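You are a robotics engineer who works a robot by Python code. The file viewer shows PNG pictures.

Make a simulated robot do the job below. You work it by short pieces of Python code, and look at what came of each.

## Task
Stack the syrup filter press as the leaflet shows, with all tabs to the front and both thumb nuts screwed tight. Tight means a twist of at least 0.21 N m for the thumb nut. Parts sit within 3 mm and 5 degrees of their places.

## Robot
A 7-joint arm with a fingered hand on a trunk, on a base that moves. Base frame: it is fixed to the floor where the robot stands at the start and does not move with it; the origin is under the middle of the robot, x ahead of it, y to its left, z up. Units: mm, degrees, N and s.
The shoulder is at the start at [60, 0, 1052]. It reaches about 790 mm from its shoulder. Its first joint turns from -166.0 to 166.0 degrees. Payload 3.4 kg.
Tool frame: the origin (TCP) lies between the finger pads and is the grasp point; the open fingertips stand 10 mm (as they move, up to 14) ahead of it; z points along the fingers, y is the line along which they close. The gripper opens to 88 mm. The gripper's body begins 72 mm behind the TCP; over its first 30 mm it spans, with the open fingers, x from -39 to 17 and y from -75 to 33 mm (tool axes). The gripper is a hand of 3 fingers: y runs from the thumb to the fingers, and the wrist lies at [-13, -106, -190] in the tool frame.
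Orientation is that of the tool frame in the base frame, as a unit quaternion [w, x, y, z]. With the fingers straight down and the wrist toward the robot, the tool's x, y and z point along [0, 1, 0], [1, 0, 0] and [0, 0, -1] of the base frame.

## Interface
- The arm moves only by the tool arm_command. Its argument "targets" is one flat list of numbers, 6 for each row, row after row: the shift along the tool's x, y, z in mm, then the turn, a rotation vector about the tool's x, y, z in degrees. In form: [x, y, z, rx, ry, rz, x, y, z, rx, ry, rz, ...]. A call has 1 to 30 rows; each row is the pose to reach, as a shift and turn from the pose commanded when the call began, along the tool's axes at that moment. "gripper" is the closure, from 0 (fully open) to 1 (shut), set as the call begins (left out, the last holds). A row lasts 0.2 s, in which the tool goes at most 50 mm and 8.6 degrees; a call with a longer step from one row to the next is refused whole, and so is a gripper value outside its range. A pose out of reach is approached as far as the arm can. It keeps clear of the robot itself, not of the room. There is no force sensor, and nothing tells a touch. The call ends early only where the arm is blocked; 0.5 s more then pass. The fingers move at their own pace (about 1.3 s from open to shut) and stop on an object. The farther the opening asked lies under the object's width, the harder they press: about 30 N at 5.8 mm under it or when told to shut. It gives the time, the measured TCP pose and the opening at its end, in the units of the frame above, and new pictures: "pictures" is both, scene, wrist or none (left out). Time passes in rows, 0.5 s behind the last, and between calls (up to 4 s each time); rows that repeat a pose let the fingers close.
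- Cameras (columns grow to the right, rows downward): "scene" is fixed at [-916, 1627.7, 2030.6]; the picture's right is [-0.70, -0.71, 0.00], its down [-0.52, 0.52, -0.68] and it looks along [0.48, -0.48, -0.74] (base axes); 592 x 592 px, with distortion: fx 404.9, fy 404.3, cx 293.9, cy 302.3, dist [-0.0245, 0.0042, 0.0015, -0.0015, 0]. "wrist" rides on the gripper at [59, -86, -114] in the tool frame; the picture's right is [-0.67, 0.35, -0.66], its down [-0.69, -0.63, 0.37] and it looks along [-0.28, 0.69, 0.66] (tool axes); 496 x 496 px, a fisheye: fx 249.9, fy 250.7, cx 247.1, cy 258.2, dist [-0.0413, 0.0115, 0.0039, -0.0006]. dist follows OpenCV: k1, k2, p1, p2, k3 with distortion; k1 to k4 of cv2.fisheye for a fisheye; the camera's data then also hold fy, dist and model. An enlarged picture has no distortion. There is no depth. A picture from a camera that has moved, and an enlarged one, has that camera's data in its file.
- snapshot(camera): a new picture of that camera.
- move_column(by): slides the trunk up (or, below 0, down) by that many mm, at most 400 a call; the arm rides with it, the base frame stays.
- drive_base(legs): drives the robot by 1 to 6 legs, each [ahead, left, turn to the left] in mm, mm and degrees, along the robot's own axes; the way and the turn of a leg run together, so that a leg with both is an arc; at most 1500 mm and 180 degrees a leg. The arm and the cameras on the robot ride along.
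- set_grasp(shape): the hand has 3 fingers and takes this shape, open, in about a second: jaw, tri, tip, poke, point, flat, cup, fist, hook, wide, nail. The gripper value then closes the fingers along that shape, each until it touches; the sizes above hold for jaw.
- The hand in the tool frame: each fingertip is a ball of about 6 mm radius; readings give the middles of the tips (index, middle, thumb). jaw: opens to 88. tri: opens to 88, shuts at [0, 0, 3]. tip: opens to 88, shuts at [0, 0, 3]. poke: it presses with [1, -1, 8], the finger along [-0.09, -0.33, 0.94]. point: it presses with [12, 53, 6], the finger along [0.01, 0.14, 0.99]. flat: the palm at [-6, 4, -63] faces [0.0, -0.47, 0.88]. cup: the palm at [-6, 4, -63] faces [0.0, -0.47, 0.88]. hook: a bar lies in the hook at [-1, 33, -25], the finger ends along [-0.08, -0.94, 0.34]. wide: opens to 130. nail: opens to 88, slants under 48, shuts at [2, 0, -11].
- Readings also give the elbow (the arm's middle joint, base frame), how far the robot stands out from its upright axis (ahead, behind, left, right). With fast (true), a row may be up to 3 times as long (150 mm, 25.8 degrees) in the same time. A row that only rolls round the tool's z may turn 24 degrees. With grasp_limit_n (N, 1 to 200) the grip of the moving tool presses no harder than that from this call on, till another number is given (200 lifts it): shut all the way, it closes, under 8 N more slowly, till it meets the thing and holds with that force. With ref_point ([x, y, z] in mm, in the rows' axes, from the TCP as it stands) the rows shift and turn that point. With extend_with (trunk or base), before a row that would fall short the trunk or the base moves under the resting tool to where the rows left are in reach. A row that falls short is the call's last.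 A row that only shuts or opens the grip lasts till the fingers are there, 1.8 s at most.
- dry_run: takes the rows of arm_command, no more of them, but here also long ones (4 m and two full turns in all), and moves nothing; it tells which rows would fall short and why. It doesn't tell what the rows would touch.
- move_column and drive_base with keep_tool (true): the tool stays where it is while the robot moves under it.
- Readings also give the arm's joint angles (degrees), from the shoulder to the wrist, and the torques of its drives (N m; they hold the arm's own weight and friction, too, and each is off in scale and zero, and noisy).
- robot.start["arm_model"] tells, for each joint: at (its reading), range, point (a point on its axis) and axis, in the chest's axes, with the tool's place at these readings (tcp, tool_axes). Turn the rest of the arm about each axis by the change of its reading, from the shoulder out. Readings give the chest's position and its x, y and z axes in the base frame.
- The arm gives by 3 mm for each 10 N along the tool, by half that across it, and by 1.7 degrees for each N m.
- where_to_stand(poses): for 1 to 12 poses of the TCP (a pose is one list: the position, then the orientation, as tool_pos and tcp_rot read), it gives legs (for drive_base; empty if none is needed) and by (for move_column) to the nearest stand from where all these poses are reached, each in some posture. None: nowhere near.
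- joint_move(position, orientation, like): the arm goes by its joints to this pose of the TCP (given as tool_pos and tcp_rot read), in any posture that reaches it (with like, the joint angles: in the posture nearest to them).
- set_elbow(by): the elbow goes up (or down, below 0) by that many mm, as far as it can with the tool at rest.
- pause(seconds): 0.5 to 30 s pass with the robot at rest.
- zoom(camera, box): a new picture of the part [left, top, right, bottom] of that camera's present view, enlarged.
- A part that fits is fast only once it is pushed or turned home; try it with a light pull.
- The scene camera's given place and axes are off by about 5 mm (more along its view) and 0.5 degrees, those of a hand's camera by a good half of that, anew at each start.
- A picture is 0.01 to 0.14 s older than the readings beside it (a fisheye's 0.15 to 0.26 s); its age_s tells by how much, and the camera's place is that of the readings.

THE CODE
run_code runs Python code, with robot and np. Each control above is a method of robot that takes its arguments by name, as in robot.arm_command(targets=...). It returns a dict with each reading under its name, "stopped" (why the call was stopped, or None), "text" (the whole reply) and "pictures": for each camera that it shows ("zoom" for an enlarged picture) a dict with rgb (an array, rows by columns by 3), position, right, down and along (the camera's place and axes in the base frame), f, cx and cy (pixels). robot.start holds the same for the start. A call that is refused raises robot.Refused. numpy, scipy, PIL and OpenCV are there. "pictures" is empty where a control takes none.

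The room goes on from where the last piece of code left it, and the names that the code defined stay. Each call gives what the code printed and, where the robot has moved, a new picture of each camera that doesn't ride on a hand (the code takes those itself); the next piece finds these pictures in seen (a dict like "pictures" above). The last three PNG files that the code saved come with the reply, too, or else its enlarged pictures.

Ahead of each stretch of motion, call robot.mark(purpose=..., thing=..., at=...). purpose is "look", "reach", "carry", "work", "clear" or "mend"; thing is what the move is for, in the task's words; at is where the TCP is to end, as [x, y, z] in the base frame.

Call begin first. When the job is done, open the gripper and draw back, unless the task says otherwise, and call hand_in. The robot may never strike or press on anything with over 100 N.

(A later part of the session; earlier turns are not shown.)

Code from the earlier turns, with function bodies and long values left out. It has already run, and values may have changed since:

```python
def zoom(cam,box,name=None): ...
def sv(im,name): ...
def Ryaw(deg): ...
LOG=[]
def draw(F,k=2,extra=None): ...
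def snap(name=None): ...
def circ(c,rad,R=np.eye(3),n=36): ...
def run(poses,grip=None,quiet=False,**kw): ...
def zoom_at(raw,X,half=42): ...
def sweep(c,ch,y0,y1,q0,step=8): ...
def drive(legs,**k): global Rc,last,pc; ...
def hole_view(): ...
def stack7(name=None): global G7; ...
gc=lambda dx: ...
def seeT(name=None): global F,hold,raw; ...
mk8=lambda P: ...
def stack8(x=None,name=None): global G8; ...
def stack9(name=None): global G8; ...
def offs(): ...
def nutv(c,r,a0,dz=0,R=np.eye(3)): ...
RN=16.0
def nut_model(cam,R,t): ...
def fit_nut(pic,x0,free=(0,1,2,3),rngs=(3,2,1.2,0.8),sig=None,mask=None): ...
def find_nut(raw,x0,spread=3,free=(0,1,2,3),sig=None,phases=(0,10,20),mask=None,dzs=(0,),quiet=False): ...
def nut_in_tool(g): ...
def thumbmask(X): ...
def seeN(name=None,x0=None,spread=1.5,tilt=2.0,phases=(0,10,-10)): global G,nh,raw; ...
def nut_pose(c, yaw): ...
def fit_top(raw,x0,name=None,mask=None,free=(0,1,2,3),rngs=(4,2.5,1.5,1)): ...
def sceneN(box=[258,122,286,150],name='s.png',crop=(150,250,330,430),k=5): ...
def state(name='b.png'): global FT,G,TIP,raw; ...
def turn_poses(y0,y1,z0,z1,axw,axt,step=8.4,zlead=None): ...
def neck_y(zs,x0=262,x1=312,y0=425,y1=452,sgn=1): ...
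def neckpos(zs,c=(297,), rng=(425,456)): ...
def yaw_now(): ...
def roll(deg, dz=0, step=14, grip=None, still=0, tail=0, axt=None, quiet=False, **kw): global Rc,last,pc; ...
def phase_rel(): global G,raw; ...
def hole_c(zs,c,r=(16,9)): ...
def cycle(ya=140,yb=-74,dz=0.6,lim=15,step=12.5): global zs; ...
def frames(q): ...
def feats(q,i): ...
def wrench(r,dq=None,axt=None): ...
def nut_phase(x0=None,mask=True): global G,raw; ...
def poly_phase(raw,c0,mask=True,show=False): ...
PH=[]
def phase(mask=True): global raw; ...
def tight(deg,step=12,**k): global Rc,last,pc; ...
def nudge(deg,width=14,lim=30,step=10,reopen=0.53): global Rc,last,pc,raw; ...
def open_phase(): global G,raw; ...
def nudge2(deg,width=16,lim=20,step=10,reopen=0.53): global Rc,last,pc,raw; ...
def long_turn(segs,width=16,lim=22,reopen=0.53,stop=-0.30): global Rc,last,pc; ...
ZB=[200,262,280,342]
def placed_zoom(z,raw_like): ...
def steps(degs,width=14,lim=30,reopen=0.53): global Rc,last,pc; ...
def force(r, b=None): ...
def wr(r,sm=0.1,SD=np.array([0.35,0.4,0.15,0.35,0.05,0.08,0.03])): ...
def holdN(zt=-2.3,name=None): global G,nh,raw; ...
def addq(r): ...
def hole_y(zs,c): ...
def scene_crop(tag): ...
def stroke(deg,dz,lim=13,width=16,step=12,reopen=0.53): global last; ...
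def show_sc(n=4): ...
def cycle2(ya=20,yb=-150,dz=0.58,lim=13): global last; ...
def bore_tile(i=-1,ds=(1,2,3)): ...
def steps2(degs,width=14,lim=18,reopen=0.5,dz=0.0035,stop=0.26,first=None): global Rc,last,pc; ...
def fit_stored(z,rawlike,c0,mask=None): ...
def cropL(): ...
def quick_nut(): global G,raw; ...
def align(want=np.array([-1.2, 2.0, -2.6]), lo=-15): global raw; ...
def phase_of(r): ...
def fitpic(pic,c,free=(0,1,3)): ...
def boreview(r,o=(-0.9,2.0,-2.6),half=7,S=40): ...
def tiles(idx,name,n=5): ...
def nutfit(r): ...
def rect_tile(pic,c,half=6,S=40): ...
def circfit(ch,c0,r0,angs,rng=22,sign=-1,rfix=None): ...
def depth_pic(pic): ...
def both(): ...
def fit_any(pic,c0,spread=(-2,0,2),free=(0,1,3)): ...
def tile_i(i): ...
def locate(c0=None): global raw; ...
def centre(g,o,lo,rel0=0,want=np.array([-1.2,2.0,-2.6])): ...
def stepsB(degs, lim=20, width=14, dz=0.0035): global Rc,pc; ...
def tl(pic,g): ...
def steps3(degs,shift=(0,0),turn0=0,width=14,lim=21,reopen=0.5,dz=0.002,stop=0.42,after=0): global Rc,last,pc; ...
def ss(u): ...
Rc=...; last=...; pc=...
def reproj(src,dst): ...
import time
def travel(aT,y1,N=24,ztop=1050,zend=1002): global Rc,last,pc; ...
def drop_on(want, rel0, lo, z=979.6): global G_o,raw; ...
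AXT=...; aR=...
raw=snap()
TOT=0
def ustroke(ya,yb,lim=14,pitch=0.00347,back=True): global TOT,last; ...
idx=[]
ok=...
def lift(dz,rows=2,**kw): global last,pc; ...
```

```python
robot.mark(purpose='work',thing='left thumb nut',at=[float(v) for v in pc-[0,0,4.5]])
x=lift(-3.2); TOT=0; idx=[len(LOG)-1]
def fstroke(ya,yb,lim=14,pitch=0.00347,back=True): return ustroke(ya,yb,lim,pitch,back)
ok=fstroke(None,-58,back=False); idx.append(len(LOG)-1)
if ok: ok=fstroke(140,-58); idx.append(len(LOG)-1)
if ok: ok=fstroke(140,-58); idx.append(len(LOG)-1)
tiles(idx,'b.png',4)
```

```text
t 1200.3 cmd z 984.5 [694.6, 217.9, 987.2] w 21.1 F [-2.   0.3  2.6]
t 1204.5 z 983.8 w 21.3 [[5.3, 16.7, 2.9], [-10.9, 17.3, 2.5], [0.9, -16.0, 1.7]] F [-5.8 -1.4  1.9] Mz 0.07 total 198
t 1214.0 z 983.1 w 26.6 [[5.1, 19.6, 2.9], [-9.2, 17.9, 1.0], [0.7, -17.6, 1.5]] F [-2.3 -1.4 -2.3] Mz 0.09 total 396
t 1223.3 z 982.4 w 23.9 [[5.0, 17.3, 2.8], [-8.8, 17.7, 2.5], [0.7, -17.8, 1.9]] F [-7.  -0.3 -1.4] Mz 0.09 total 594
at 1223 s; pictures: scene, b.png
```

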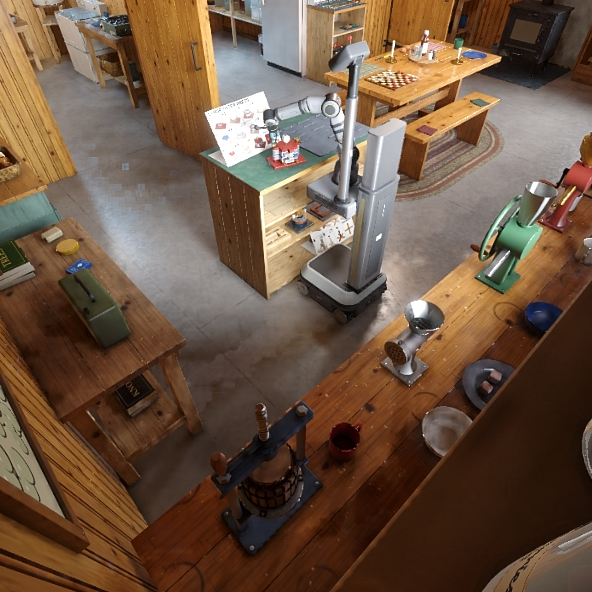

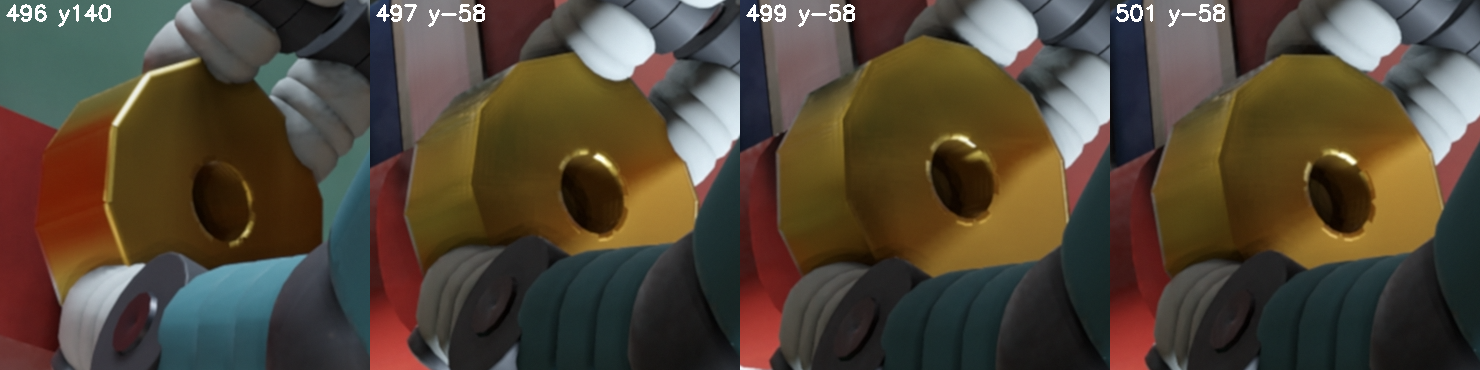

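```python
robot.mark(purpose='work',thing='left thumb nut',at=[float(v) for v in pc-[0,0,2.1]])
idx=[]
for k in range(3):
    if not ok: break
    ok=fstroke(140,-58); idx.append(len(LOG)-1)
roll(yaw_now()-140,0,step=18,grip=0.5,still=1,quiet=True)
G_o=np.array([-1.0,2.0,-2.6]); g,o=locate()
tiles(idx,'b.png',3); sv(np.hstack([tl(g['pic'],g),tile_i(355),tl(PH[27][3],depth_pic(PH[27][3])[0])]),'a.png')
```

```text
t 1232.7 z 981.7 w 24.4 [[5.9, 17.4, 4.0], [-9.2, 18.4, 2.0], [-0.6, -18.3, 2.4]] F [-5.7  1.7  0.4] Mz 0.10 total 792
t 1242.6 z 981.0 w 24.3 [[3.9, 17.5, 3.4], [-9.7, 17.1, 3.0], [1.1, -18.4, 2.1]] F [-3.  -0.2 -6.2] Mz 0.08 total 990
t 1252.7 z 980.3 w 25.4 [[4.7, 18.8, 3.7], [-9.3, 17.6, 3.3], [1.1, -16.4, 1.9]] F [-6.7 -0.7 -1.2] Mz 0.10 total 1188
  yaw 140.0 phase 24.1 rel 4.1 [-0.9  1.  -2.6] 36
at 1257 s; pictures: scene, b.png, a.png
```

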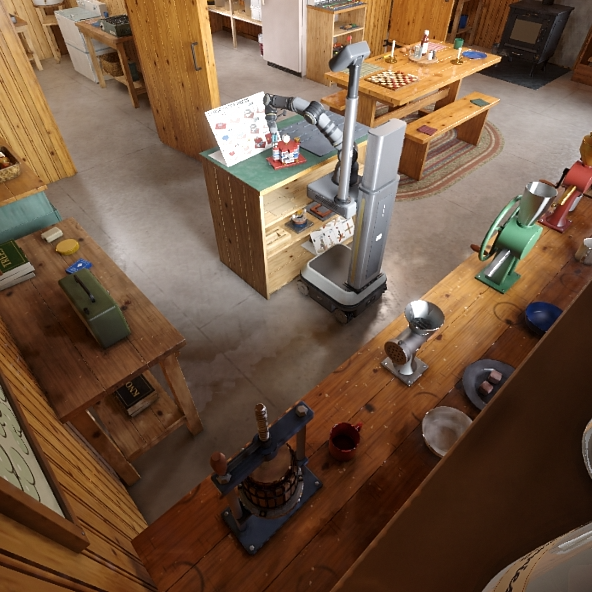

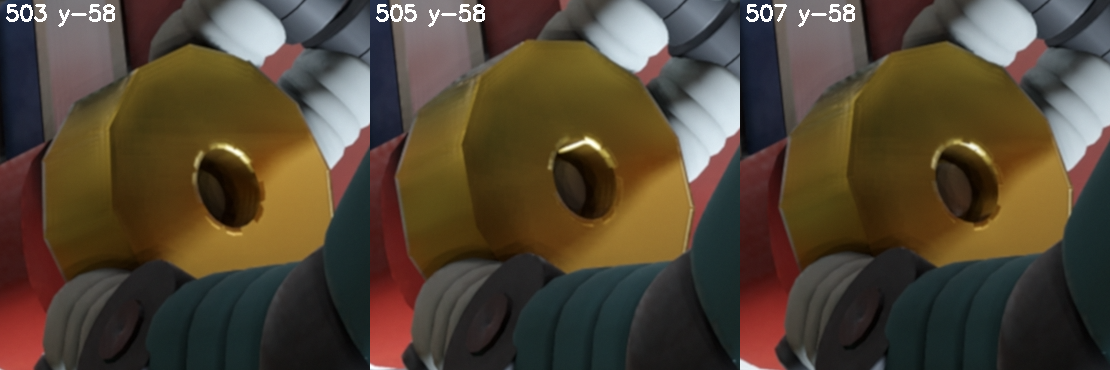

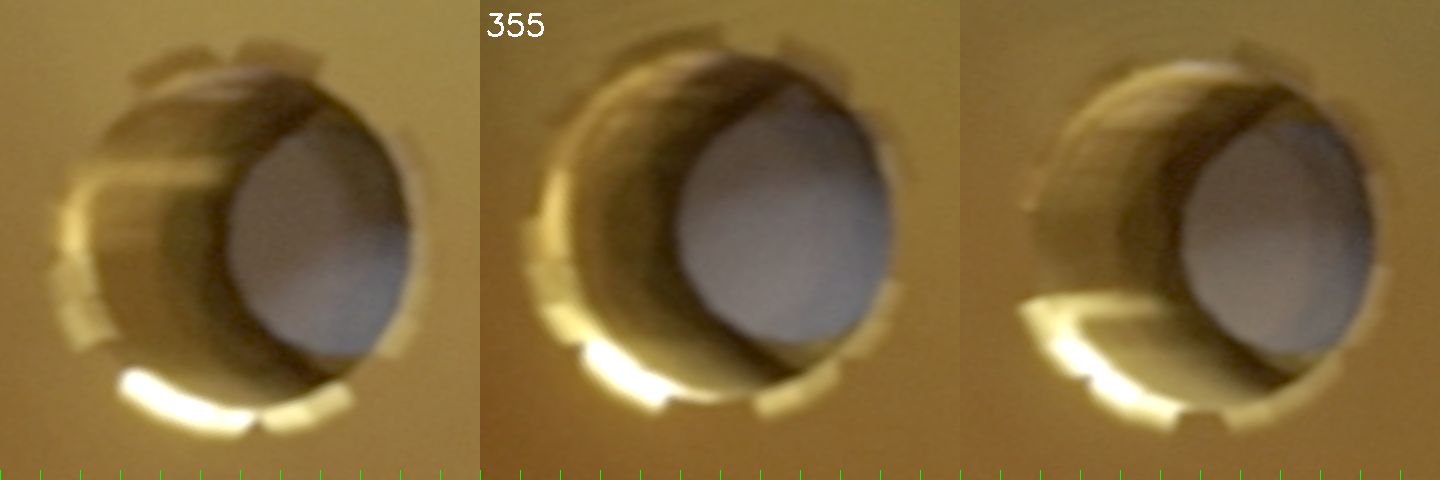

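```python
robot.mark(purpose='work',thing='left thumb nut',at=[float(v) for v in pc-[0,0,0.7]])
ok=fstroke(None,-62,back=False); i1=len(LOG)-1
if ok:
    g1=nutfit(LOG[i1]); ph=g1['x'][3]%30; ya=ph+120 if ph+120>=117 else ph+150; ya=ya if ya<=143 else 141
    roll(yaw_now()-ya,0,step=18,grip=0.5,still=1,quiet=True)
    g,o=locate(); sv(np.hstack([tl(g['pic'],g),tile_i(355),tl(PH[27][3],depth_pic(PH[27][3])[0])]),'a.png')
```

```text
t 1262.0 z 979.6 w 24.2 [[6.0, 17.7, 2.4], [-9.3, 17.2, 2.4], [0.9, -17.9, 2.0]] F [-1.7  0.7  1.7] Mz -0.02 total 1390
  yaw 122.8 phase 1.1 rel 28.3 [-2.4  0.2 -2.6] 29
at 1267 s; pictures: scene, a.png
```

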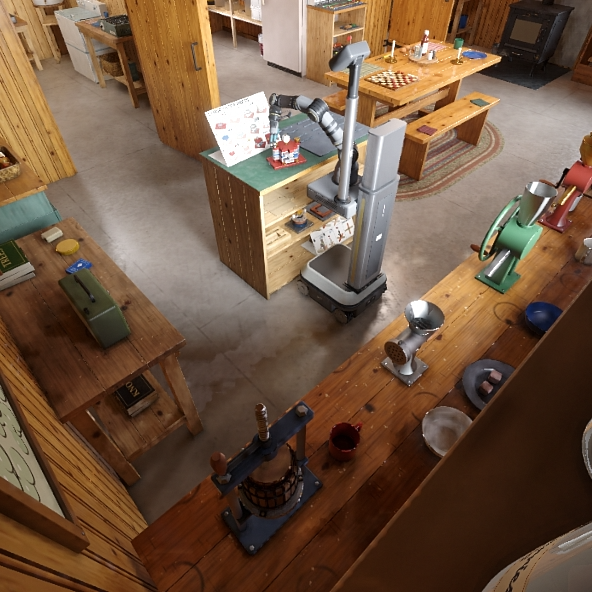

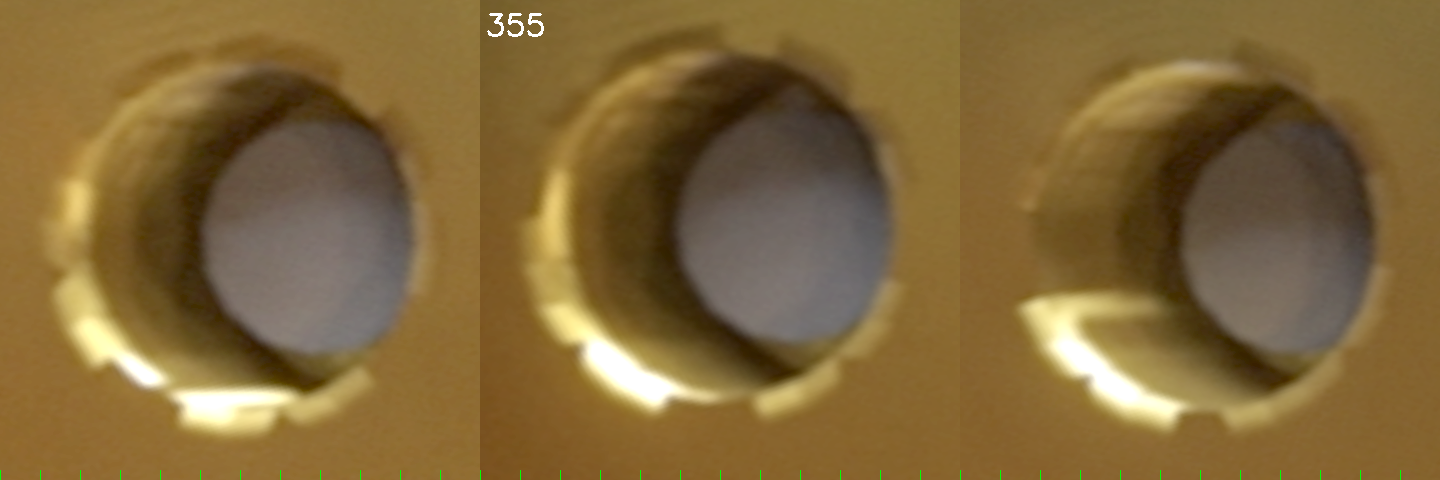

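```python
robot.mark(purpose='work',thing='left thumb nut',at=[float(v) for v in pc-[0,0,0.3]])
RS23=steps3([22,22,11,11,11,11,11,11,11,11],shift=(-0.9,-1.2),lim=19,dz=0.002,stop=0.17)
```

```text
t 1267.7 yaw 101 w 23.6 thumb x -0.9 F [ 0.6 -0.  -2.1] Mz 0.02 corr 0.02 ph 29
t 1268.6 yaw 79 w 22.8 thumb x -0.9 F [ 0.5 -1.6 -1.6] Mz 0.04 corr 0.04 ph 24
t 1269.3 yaw 68 w 22.4 thumb x 0.3 F [-1.5 -0.2 -1.6] Mz 0.08 corr 0.06 ph 1
t 1270.7 yaw 57 w 21.7 thumb x 1.1 F [-1.7  2.2 -4.3] Mz 0.04 corr 0.02 ph 26
t 1271.5 yaw 46 w 21.6 thumb x 0.2 F [-2.1  3.2 -4.4] Mz 0.06 corr 0.04 ph 18
t 1272.2 yaw 35 w 21.6 thumb x 0.2 F [-2.8  2.3 -5.4] Mz 0.06 corr 0.03 ph 8
t 1272.9 yaw 24 w 21.5 thumb x -0.5 F [-1.   4.  -5.8] Mz 0.07 corr 0.06 ph 28
t 1273.6 yaw 13 w 21.5 thumb x 0.4 F [-1.7  3.3 -4. ] Mz 0.06 corr 0.04 ph 19
t 1274.3 yaw 2 w 21.5 thumb x -0.7 F [ 1.7  4.6 -3.4] Mz 0.03 corr 0.05 ph 17
t 1274.9 yaw -9 w 21.5 thumb x -2.0 F [ 0.   1.8 -0.7] Mz 0.11 corr 0.11 ph 27
t 1276.7 yaw -9 w 43.2 thumb x -0.2 F [-0.  0.  0.] Mz 0.00 corr -0.00 ph 24
at 1277 s; pictures: scene, b.png
```

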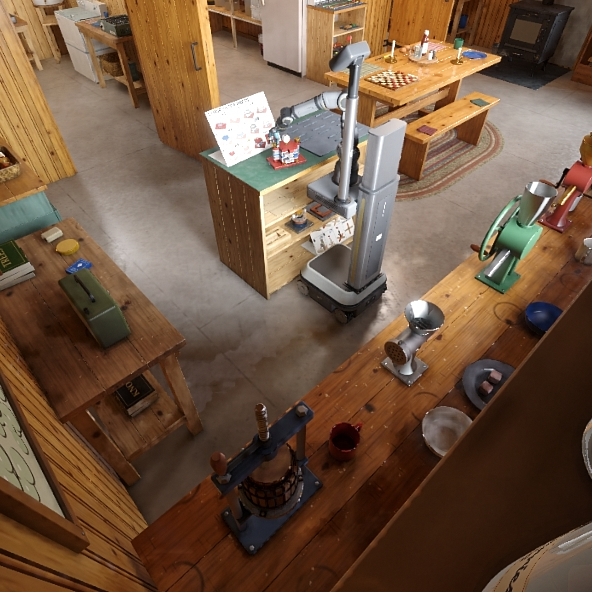

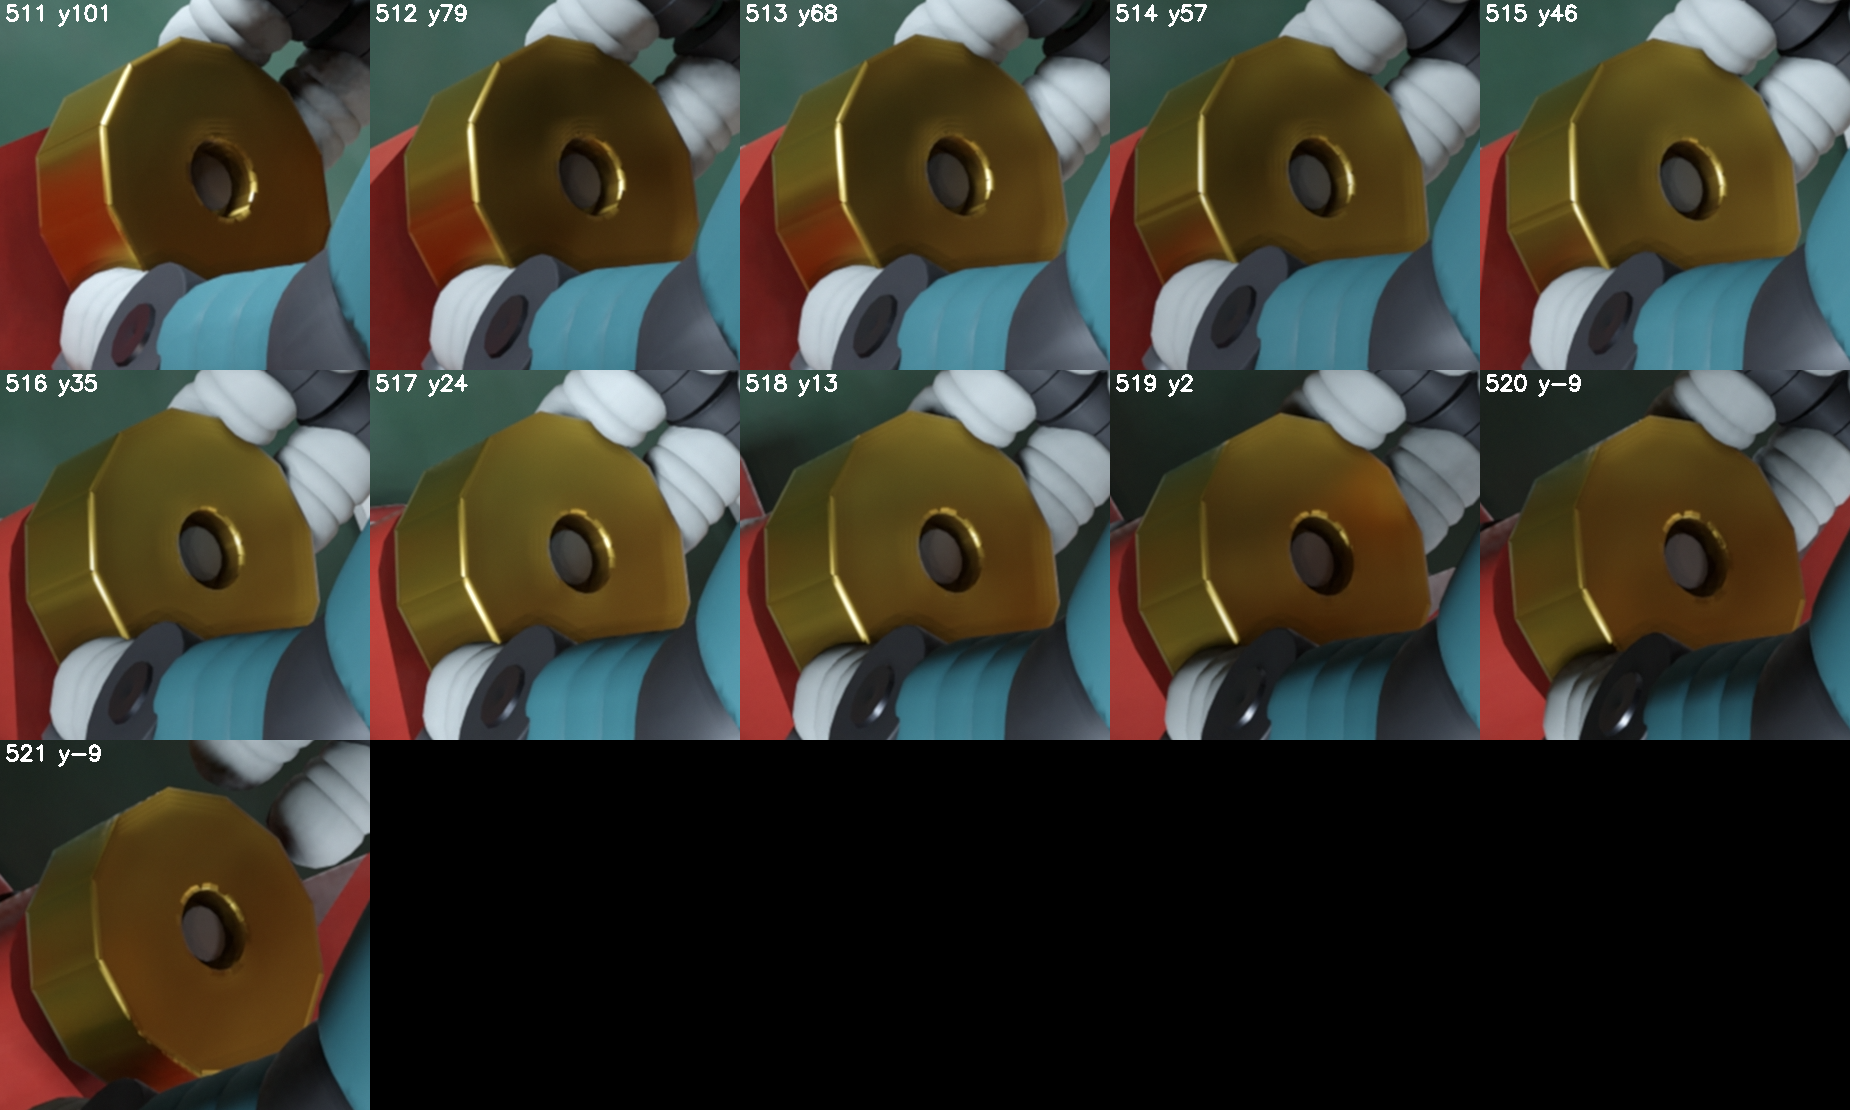

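```python
G_o=np.array([-1.0,2.0,-2.6]); g,o=locate(); T1=tl(g['pic'],g); ph=g['x'][3]%30
robot.mark(purpose='work',thing='left thumb nut',at=[float(v) for v in pc])
ya=ph+120 if ph+120<=143 else 141
roll(yaw_now()-ya,0,step=18,grip=0.5,quiet=True)
g,o=locate(); sv(np.hstack([T1,tl(g['pic'],g),tile_i(355)]),'a.png')
```

```text
yaw -9.2 phase 25.5 rel 4.8 [-0.5  0.7 -2.6] 38
  yaw 141.0 phase 28.3 rel 7.3 [-0.8  1.7 -2.6] 34
at 1279 s; pictures: scene, a.png
```

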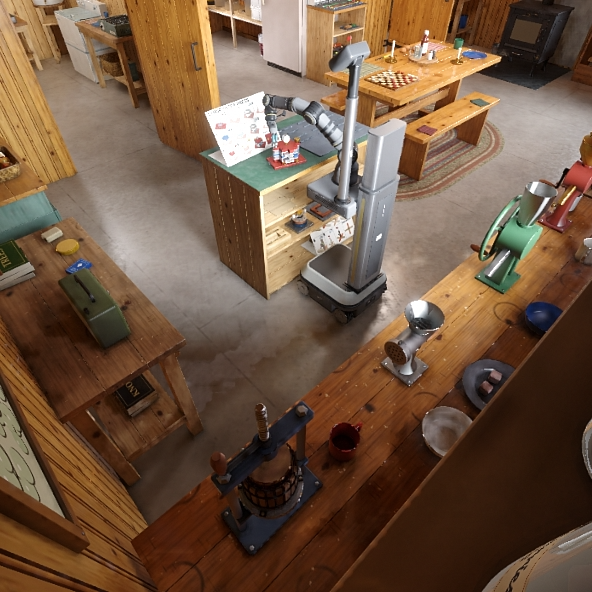

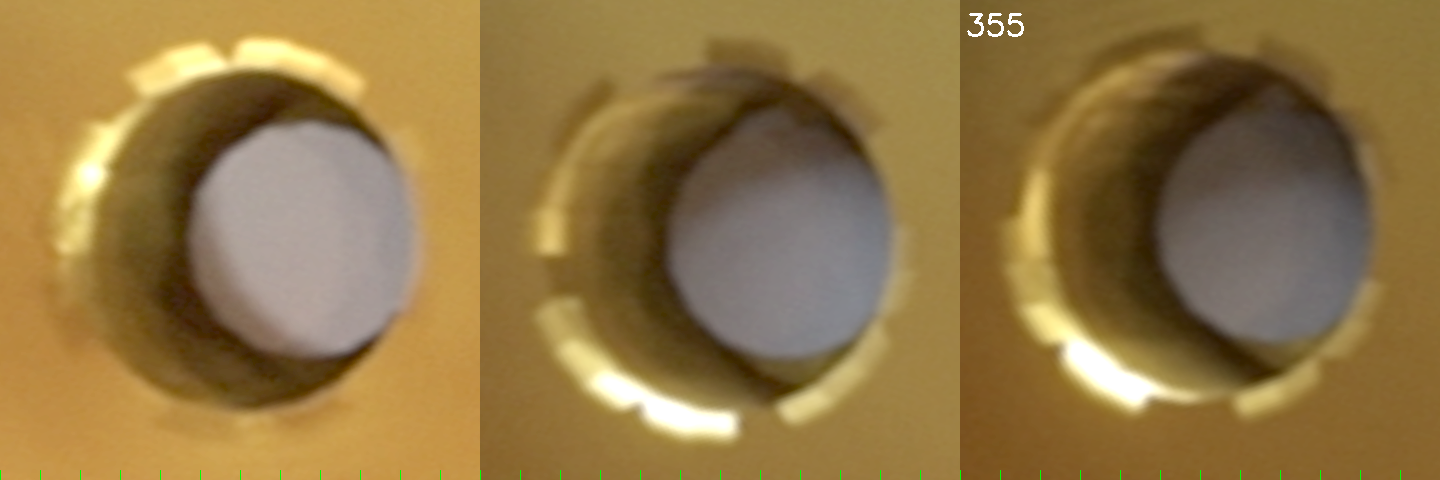

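```python
robot.mark(purpose='work',thing='left thumb nut',at=[float(v) for v in pc-[0,0,0.2]])
RS24=steps3([11,11,11,10,10,9,8,8,8],shift=(0.1,-0.2),lim=21,dz=0.003,stop=0.36)
```

```text
t 1281.0 yaw 130 w 21.3 thumb x -1.7 F [-2.5 -1.  -1.7] Mz 0.08 corr 0.05 ph 7
t 1281.8 yaw 119 w 21.4 thumb x -1.7 F [-1.3 -1.5 -2.3] Mz 0.11 corr 0.10 ph 20
t 1282.4 yaw 108 w 21.4 thumb x -1.7 F [ 0.4 -1.7 -2.1] Mz 0.14 corr 0.14 ph 3
t 1283.5 yaw 98 w 21.5 thumb x 0.0 F [ 2.2 -1.5 -2.7] Mz 0.15 corr 0.17 ph 21
t 1284.2 yaw 88 w 21.5 thumb x 0.0 F [ 1.6 -2.7 -3.9] Mz 0.15 corr 0.17 ph 15
t 1284.9 yaw 79 w 21.5 thumb x 0.0 F [ 1.4 -3.5 -4.2] Mz 0.15 corr 0.17 ph 9
t 1285.5 yaw 71 w 22.0 thumb x 0.0 F [ 2.  -2.2 -6.4] Mz 0.20 corr 0.23 ph 10
t 1286.2 yaw 63 w 22.0 thumb x 0.0 F [ 2.2 -1.8 -7.1] Mz 0.22 corr 0.24 ph 3
t 1287.0 yaw 55 w 22.0 thumb x 0.0 F [ 0.6 -1.9 -7.2] Mz 0.26 corr 0.27 ph 14
t 1289.1 yaw 55 w 42.7 thumb x -0.3 F [-0.3  0.8  0.7] Mz -0.03 corr -0.03 ph 14
at 1289 s; pictures: scene, b.png
```

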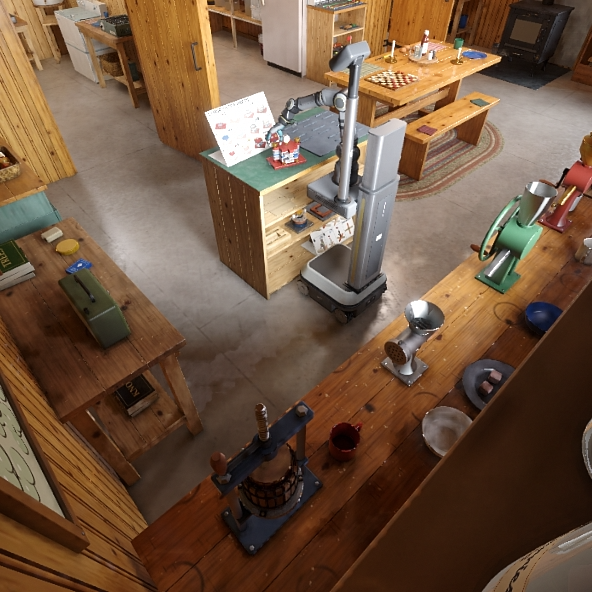

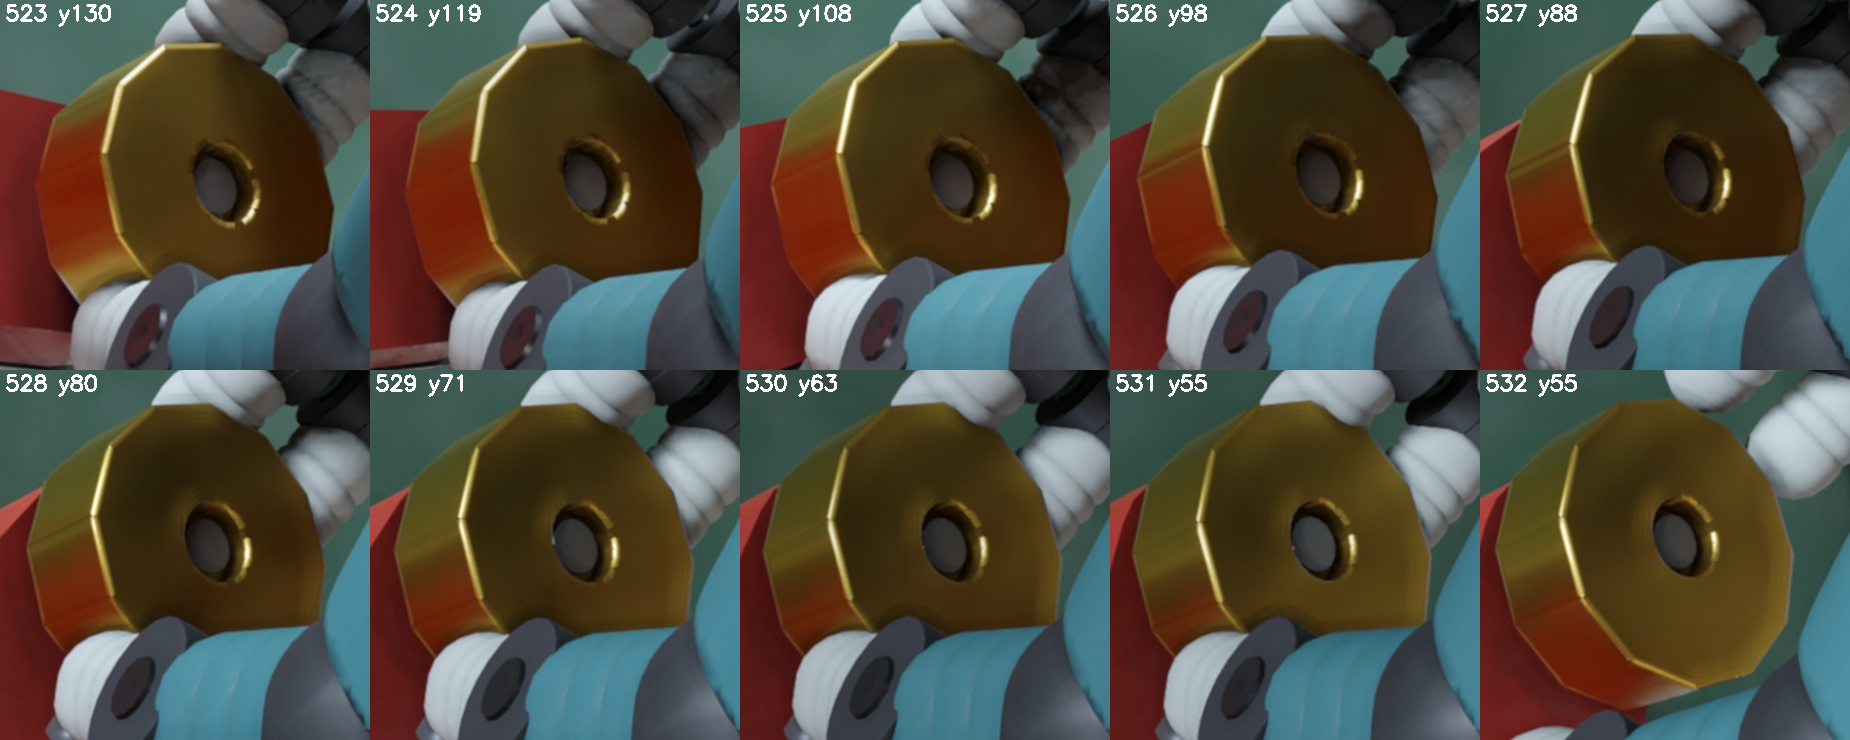

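```python
S2=[]
for k in range(3):
    S2.append(robot.zoom(camera='wrist',box=ZB)['pictures']['zoom'])
    if k<2: time.sleep(2.0)
sv(np.hstack([np.asarray(z['rgb'])[30:400,40:410] for z in [RS24[-1]['z']]+S2]),'a.png')
print([round(nutfit({'z':z})['x'][3]%30,1) for z in S2])
```

```text
[np.float64(12.3), np.float64(5.3), np.float64(12.4)]
at 1290 s; pictures: a.png
```

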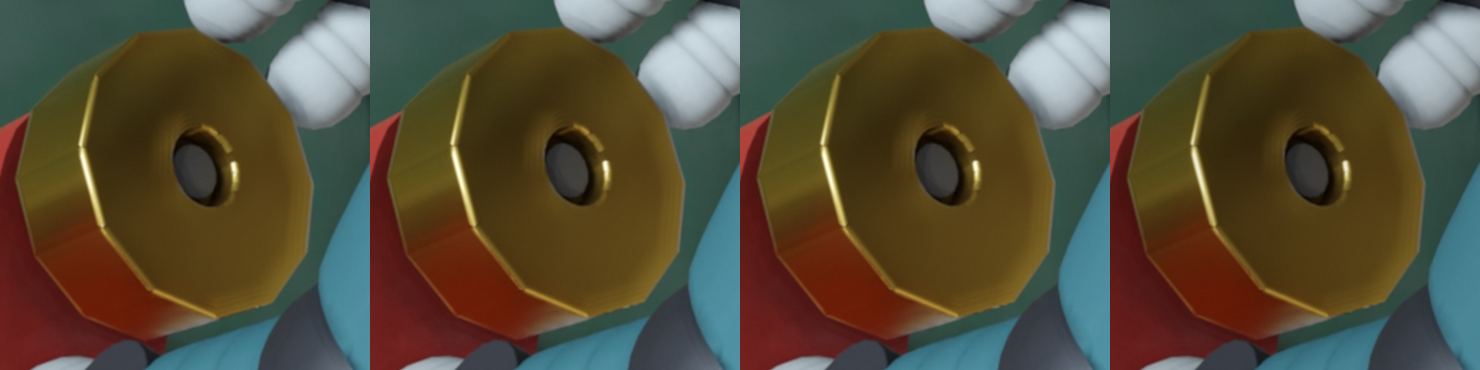

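```python
robot.mark(purpose='work',thing='left thumb nut',at=[float(v) for v in pc])
roll(yaw_now()-131,-0.2,step=18,quiet=True)
G_o=np.array([-0.8,1.7,-2.6]); g,o=locate()
sh=np.clip((o-np.array([-0.8,1.8,0]))[:2]*0.7,-1.2,1.2); print(sh)
RS25=steps3([11,11,10,9,9,9,8,8],shift=sh,lim=22,dz=0.002,stop=0.36)
```

```text
yaw 131.0 phase 14.4 rel 3.4 [-1.2  2.5 -2.6] 37
[-0.25  0.51]
guard
t 1296.9 yaw 120 w 21.8 thumb x -2.9 F [-5.1 -1.1 -2.7] Mz 0.14 corr 0.08 ph 18
t 1297.8 yaw 109 w 20.7 thumb x -5.7 F [-7.9 -0.7 -2. ] Mz 0.37 corr 0.27 ph 11
t 1298.5 yaw 99 w 20.5 thumb x -5.2 F [-11.6   0.6   0.3] Mz 0.59 corr 0.45 ph 16
t 1299.9 yaw 99 w 44.2 thumb x 0.0 F [ 0.4 -0.3 -0.9] Mz -0.01 corr -0.01 ph 10
at 1300 s; pictures: scene, b.png
```

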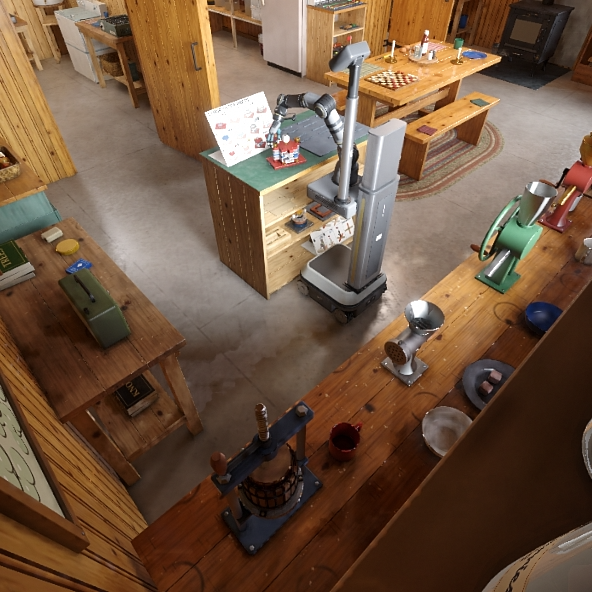

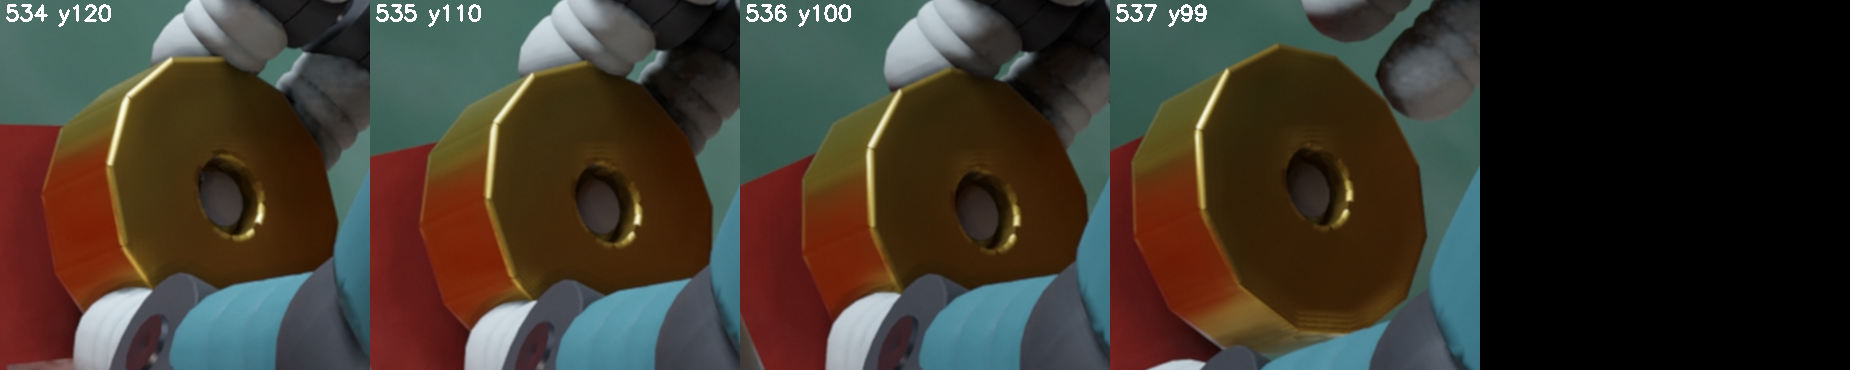

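```python
ZL=robot.zoom(camera='wrist',box=ZB)['pictures']['zoom']; print('left phase',nutfit({'z':ZL})['x'][3]%30)
aL=pc+Rc@AXT; AXT=np.array([-0.2,0.3,0])
robot.mark(purpose='reach',thing='right thumb nut',at=[float(aR[0]),float(aR[1]),980.])
if travel(aR,18,N=16):
    res=drop_on(np.array([-0.6,2.0]),2,-28,z=979.6)
    if res:
        g,o=res; sv(np.hstack([draw(g,1)[:480,:480],tl(g['pic'],g)]),'a.png')
        LP0=zoom_at(raw,circ(np.array([694,219,977.]),RN+7),half=16); gL=fit_any(LP0,[694,219,982.5],(-3,0,3)); print('left',gL['x'][:4].round(1),gL['n'])
```

```text
left phase 17.797770213148347
t 1308.2 [0.34 1.4  2.9 ]
[652.5  89.6 980.9  17.1] 38 [-1.8  1.5 21.1]
  yaw 15.1 phase 18.7 rel 3.5 [ 1.   0.8 -2.6] 43
left [691.7 216.3 982.5  14. ] 35
at 1316 s; pictures: scene, c.png, a.png
```

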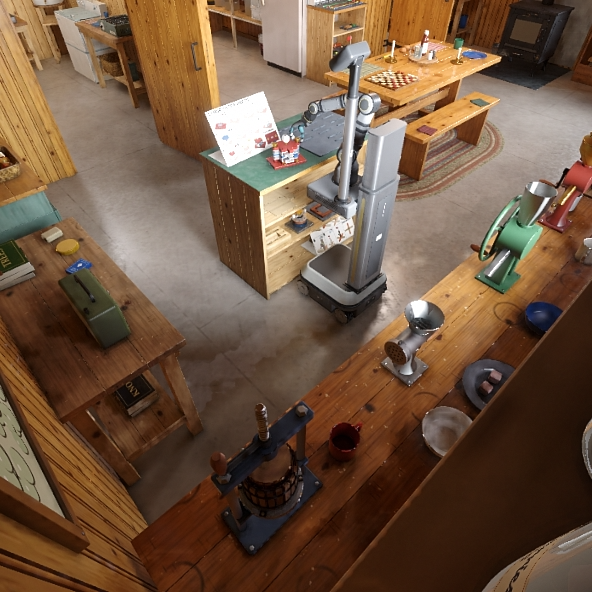

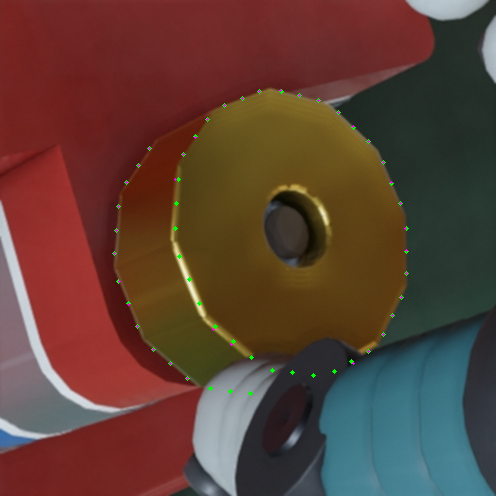

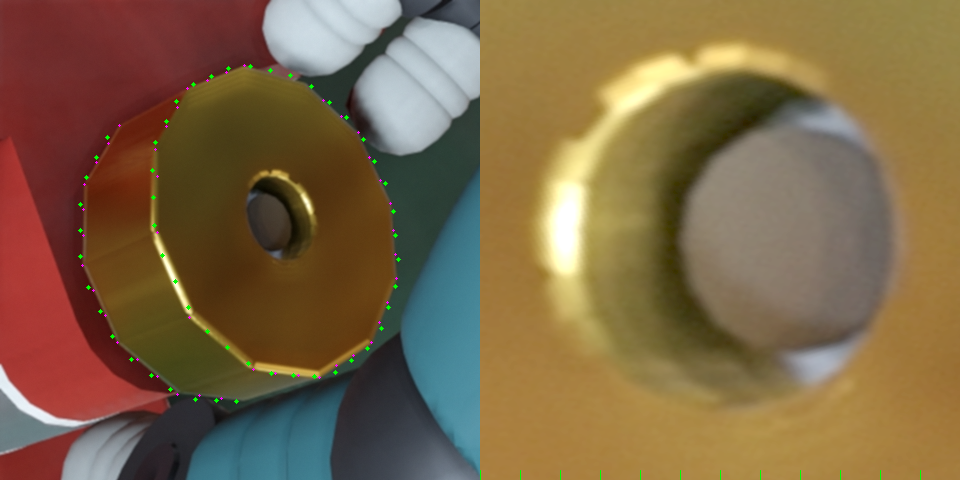

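```python
robot.mark(purpose='work',thing='right thumb nut',at=[float(v) for v in pc-[0,0,0.5]])
RS26=steps3([11,11,22,22,22,22,11,11,11,11,10],shift=(1.1,-0.9),lim=22,dz=0.003,stop=0.30)
```

```text
twist reached
t 1317.2 yaw 4 w 28.5 thumb x -1.1 F [ 0.1  1.  -0.9] Mz 0.07 corr 0.07 ph 19
t 1318.0 yaw -7 w 22.9 thumb x -2.0 F [-0.6 -2.9 -0.2] Mz 0.12 corr 0.11 ph 5
t 1318.9 yaw -29 w 22.8 thumb x -2.0 F [-1.   0.   0.9] Mz 0.14 corr 0.13 ph 9
t 1319.7 yaw -51 w 22.8 thumb x -0.8 F [-3.2 -0.   0.4] Mz 0.17 corr 0.13 ph 26
t 1320.6 yaw -73 w 22.9 thumb x -1.9 F [-3.1  2.9  0. ] Mz 0.23 corr 0.19 ph 21
t 1321.5 yaw -95 w 22.9 thumb x -2.6 F [-3.3  3.  -0.3] Mz 0.27 corr 0.23 ph 22
t 1322.3 yaw -106 w 23.1 thumb x -1.4 F [-1.5  3.1  0.2] Mz 0.27 corr 0.25 ph 27
t 1322.9 yaw -117 w 23.0 thumb x -3.4 F [-1.9  3.5  0.5] Mz 0.32 corr 0.29 ph 21
t 1323.6 yaw -128 w 22.5 thumb x -3.4 F [-2.5  5.9  0.6] Mz 0.33 corr 0.30 ph 10
t 1324.9 yaw -128 w 44.1 thumb x -0.3 F [0.1 0.1 0.5] Mz -0.01 corr -0.01 ph 9
at 1325 s; pictures: scene, b.png
```

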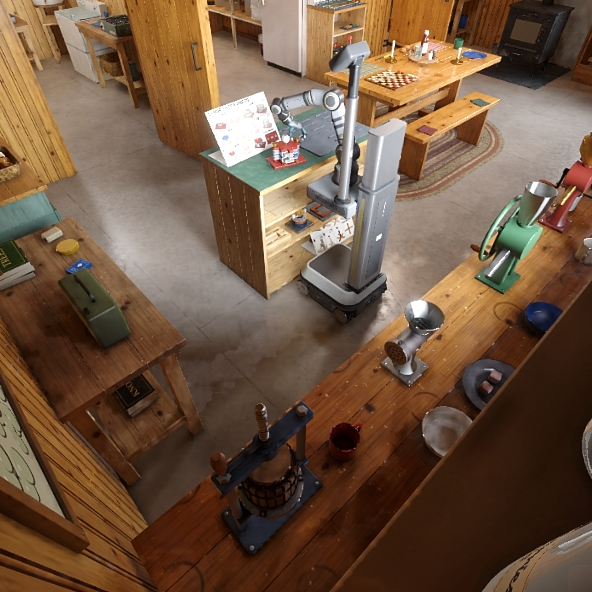

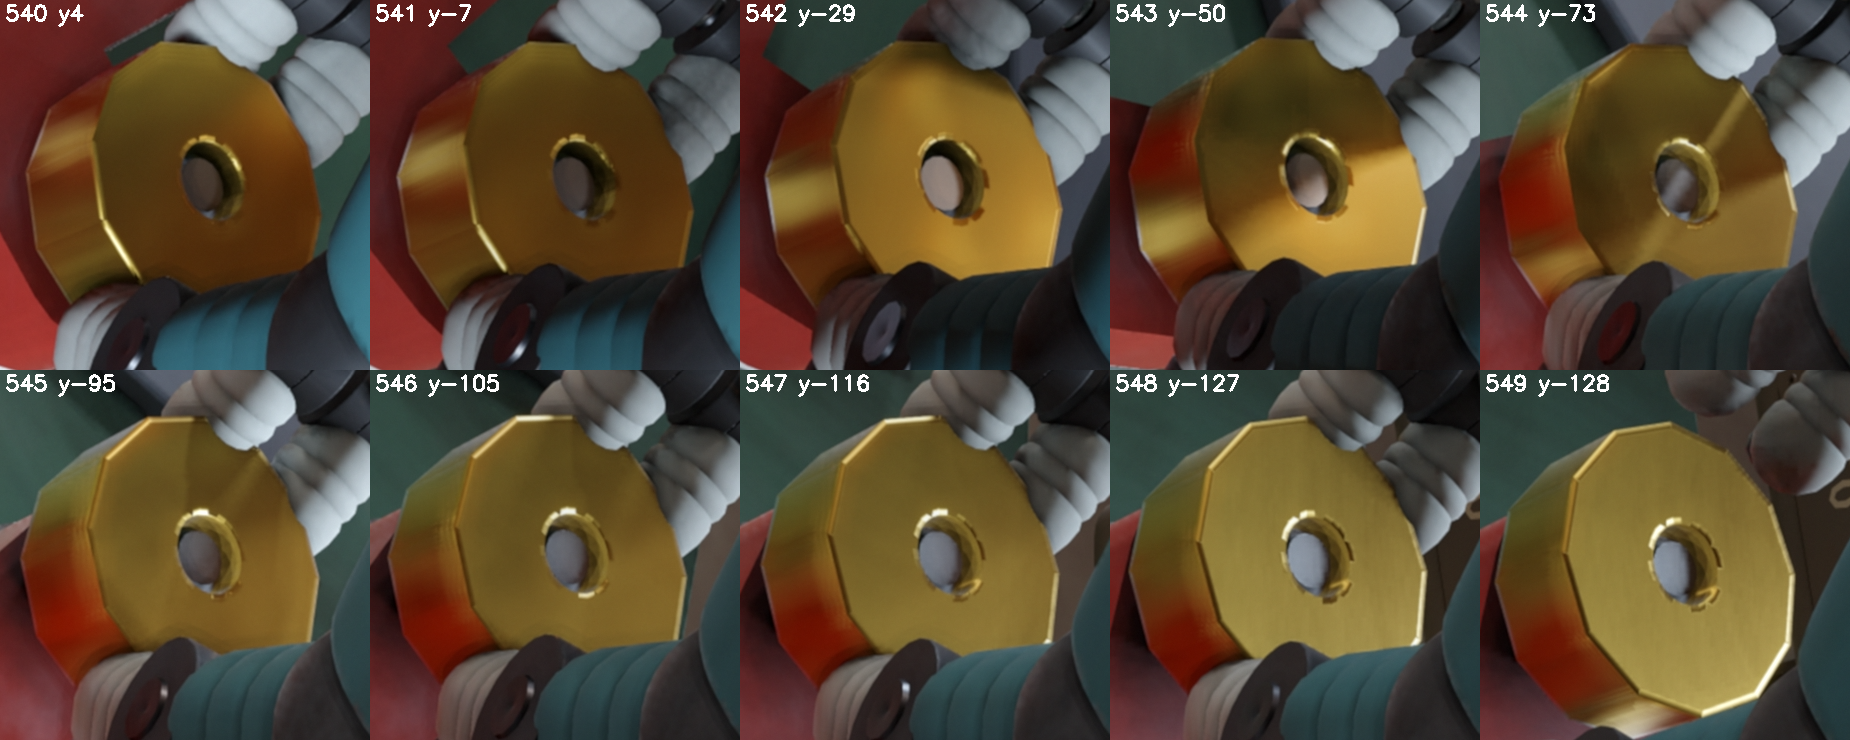

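```python
W5=[]
for k in range(2):
    a=robot.zoom(camera='wrist',box=ZB)['pictures']['zoom']; raw=snap(); b=zoom_at(raw,circ(np.array([693,219,978.]),22),half=16); W5.append((a,b))
    if k<1: time.sleep(1.5)
for w in W5:
    g=fit_any(w[1],[692,219,982.5],(-3,0,3)); g2=nutfit({'z':w[0]})
    print('left',g['x'][:3].round(1),'ph %.1f'%(g['x'][3]%30),g['n'],' right ph %.1f'%(g2['x'][3]%30),g2['n'])
sv(np.vstack([np.hstack([np.asarray(x['rgb']) for x in (RS26[-1]['z'],W5[0][0],W5[1][0])]),np.hstack([np.asarray(x['rgb']) for x in (LP0,W5[0][1],W5[1][1])])]),'a.png')
```

```text
left [693.3 218.1 982.5] ph 13.8 17  right ph 8.9 41
left [693.3 218.1 982.5] ph 13.7 18  right ph 8.7 40
at 1325 s; pictures: a.png
```

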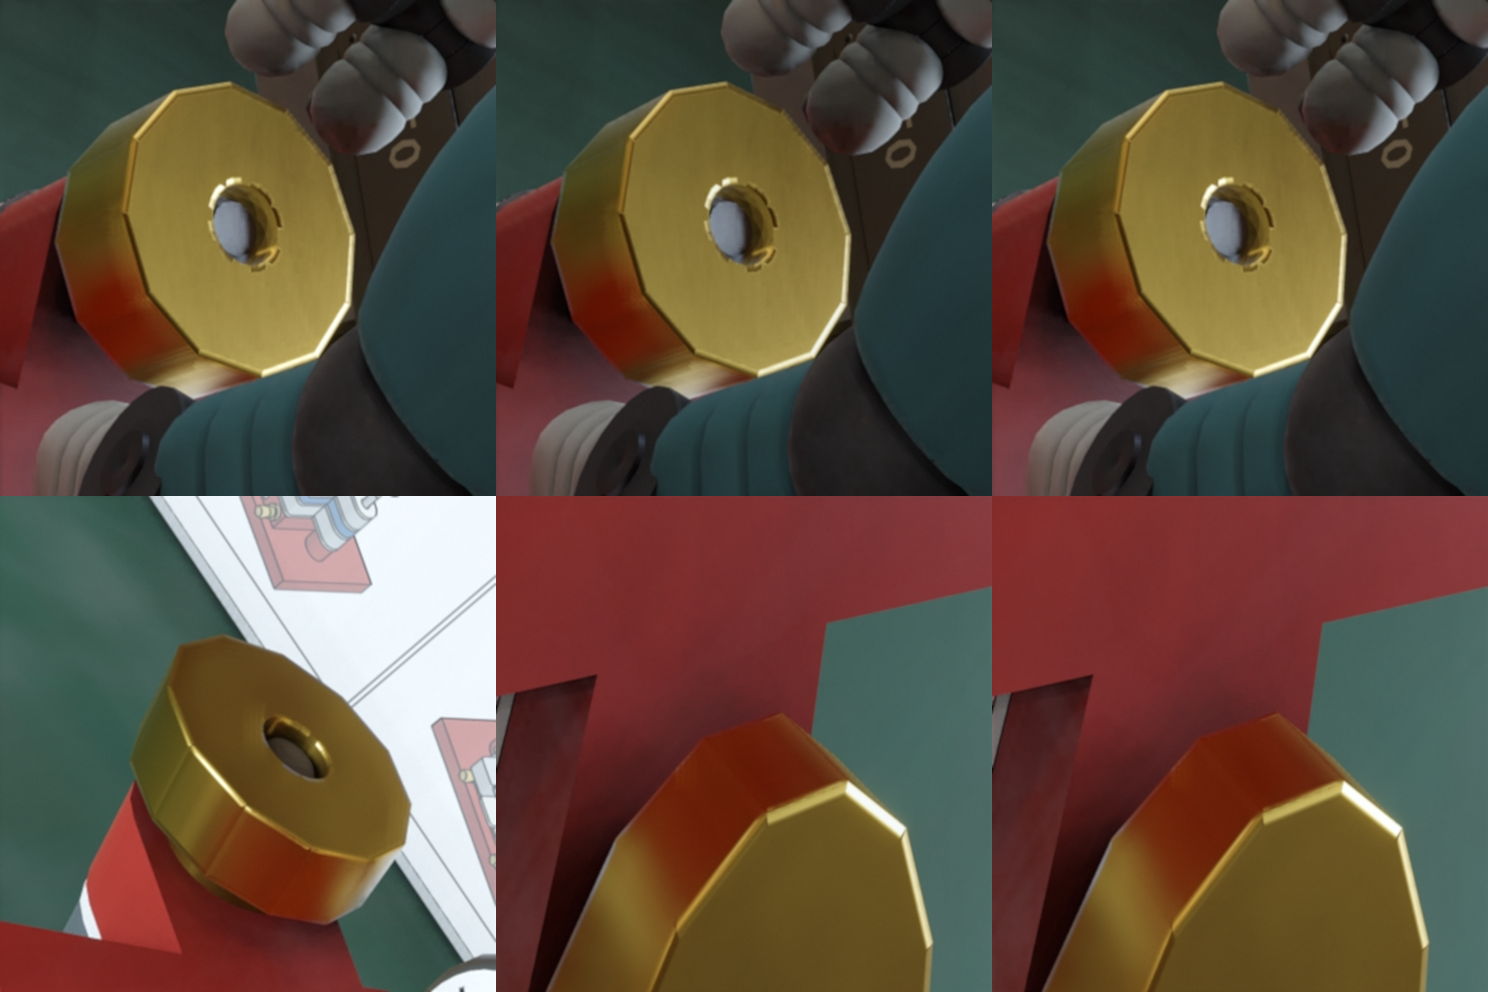

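```python
robot.mark(purpose='work',thing='right thumb nut',at=[float(v) for v in pc])
a=pc+Rc@(AXT+[0.3,-1.0,0]); y=yaw_now()
P=turn_poses(y,-43,pc[2],979.5,a,AXT,step=14)+[(np.r_[a[:2],979.5]-Ryaw(v)@AXT,Ryaw(v)) for v in (-45,-49)]
run(P,quiet=True)
G_o=np.array([-0.7,2.0,-2.6]); g,o=locate(); sv(draw(g,1),'c.png')
```

```text
yaw -49.0 phase 7.1 rel 26.1 [ 1.5  1.1 -2.6] 39
at 1327 s; pictures: scene, c.png
```

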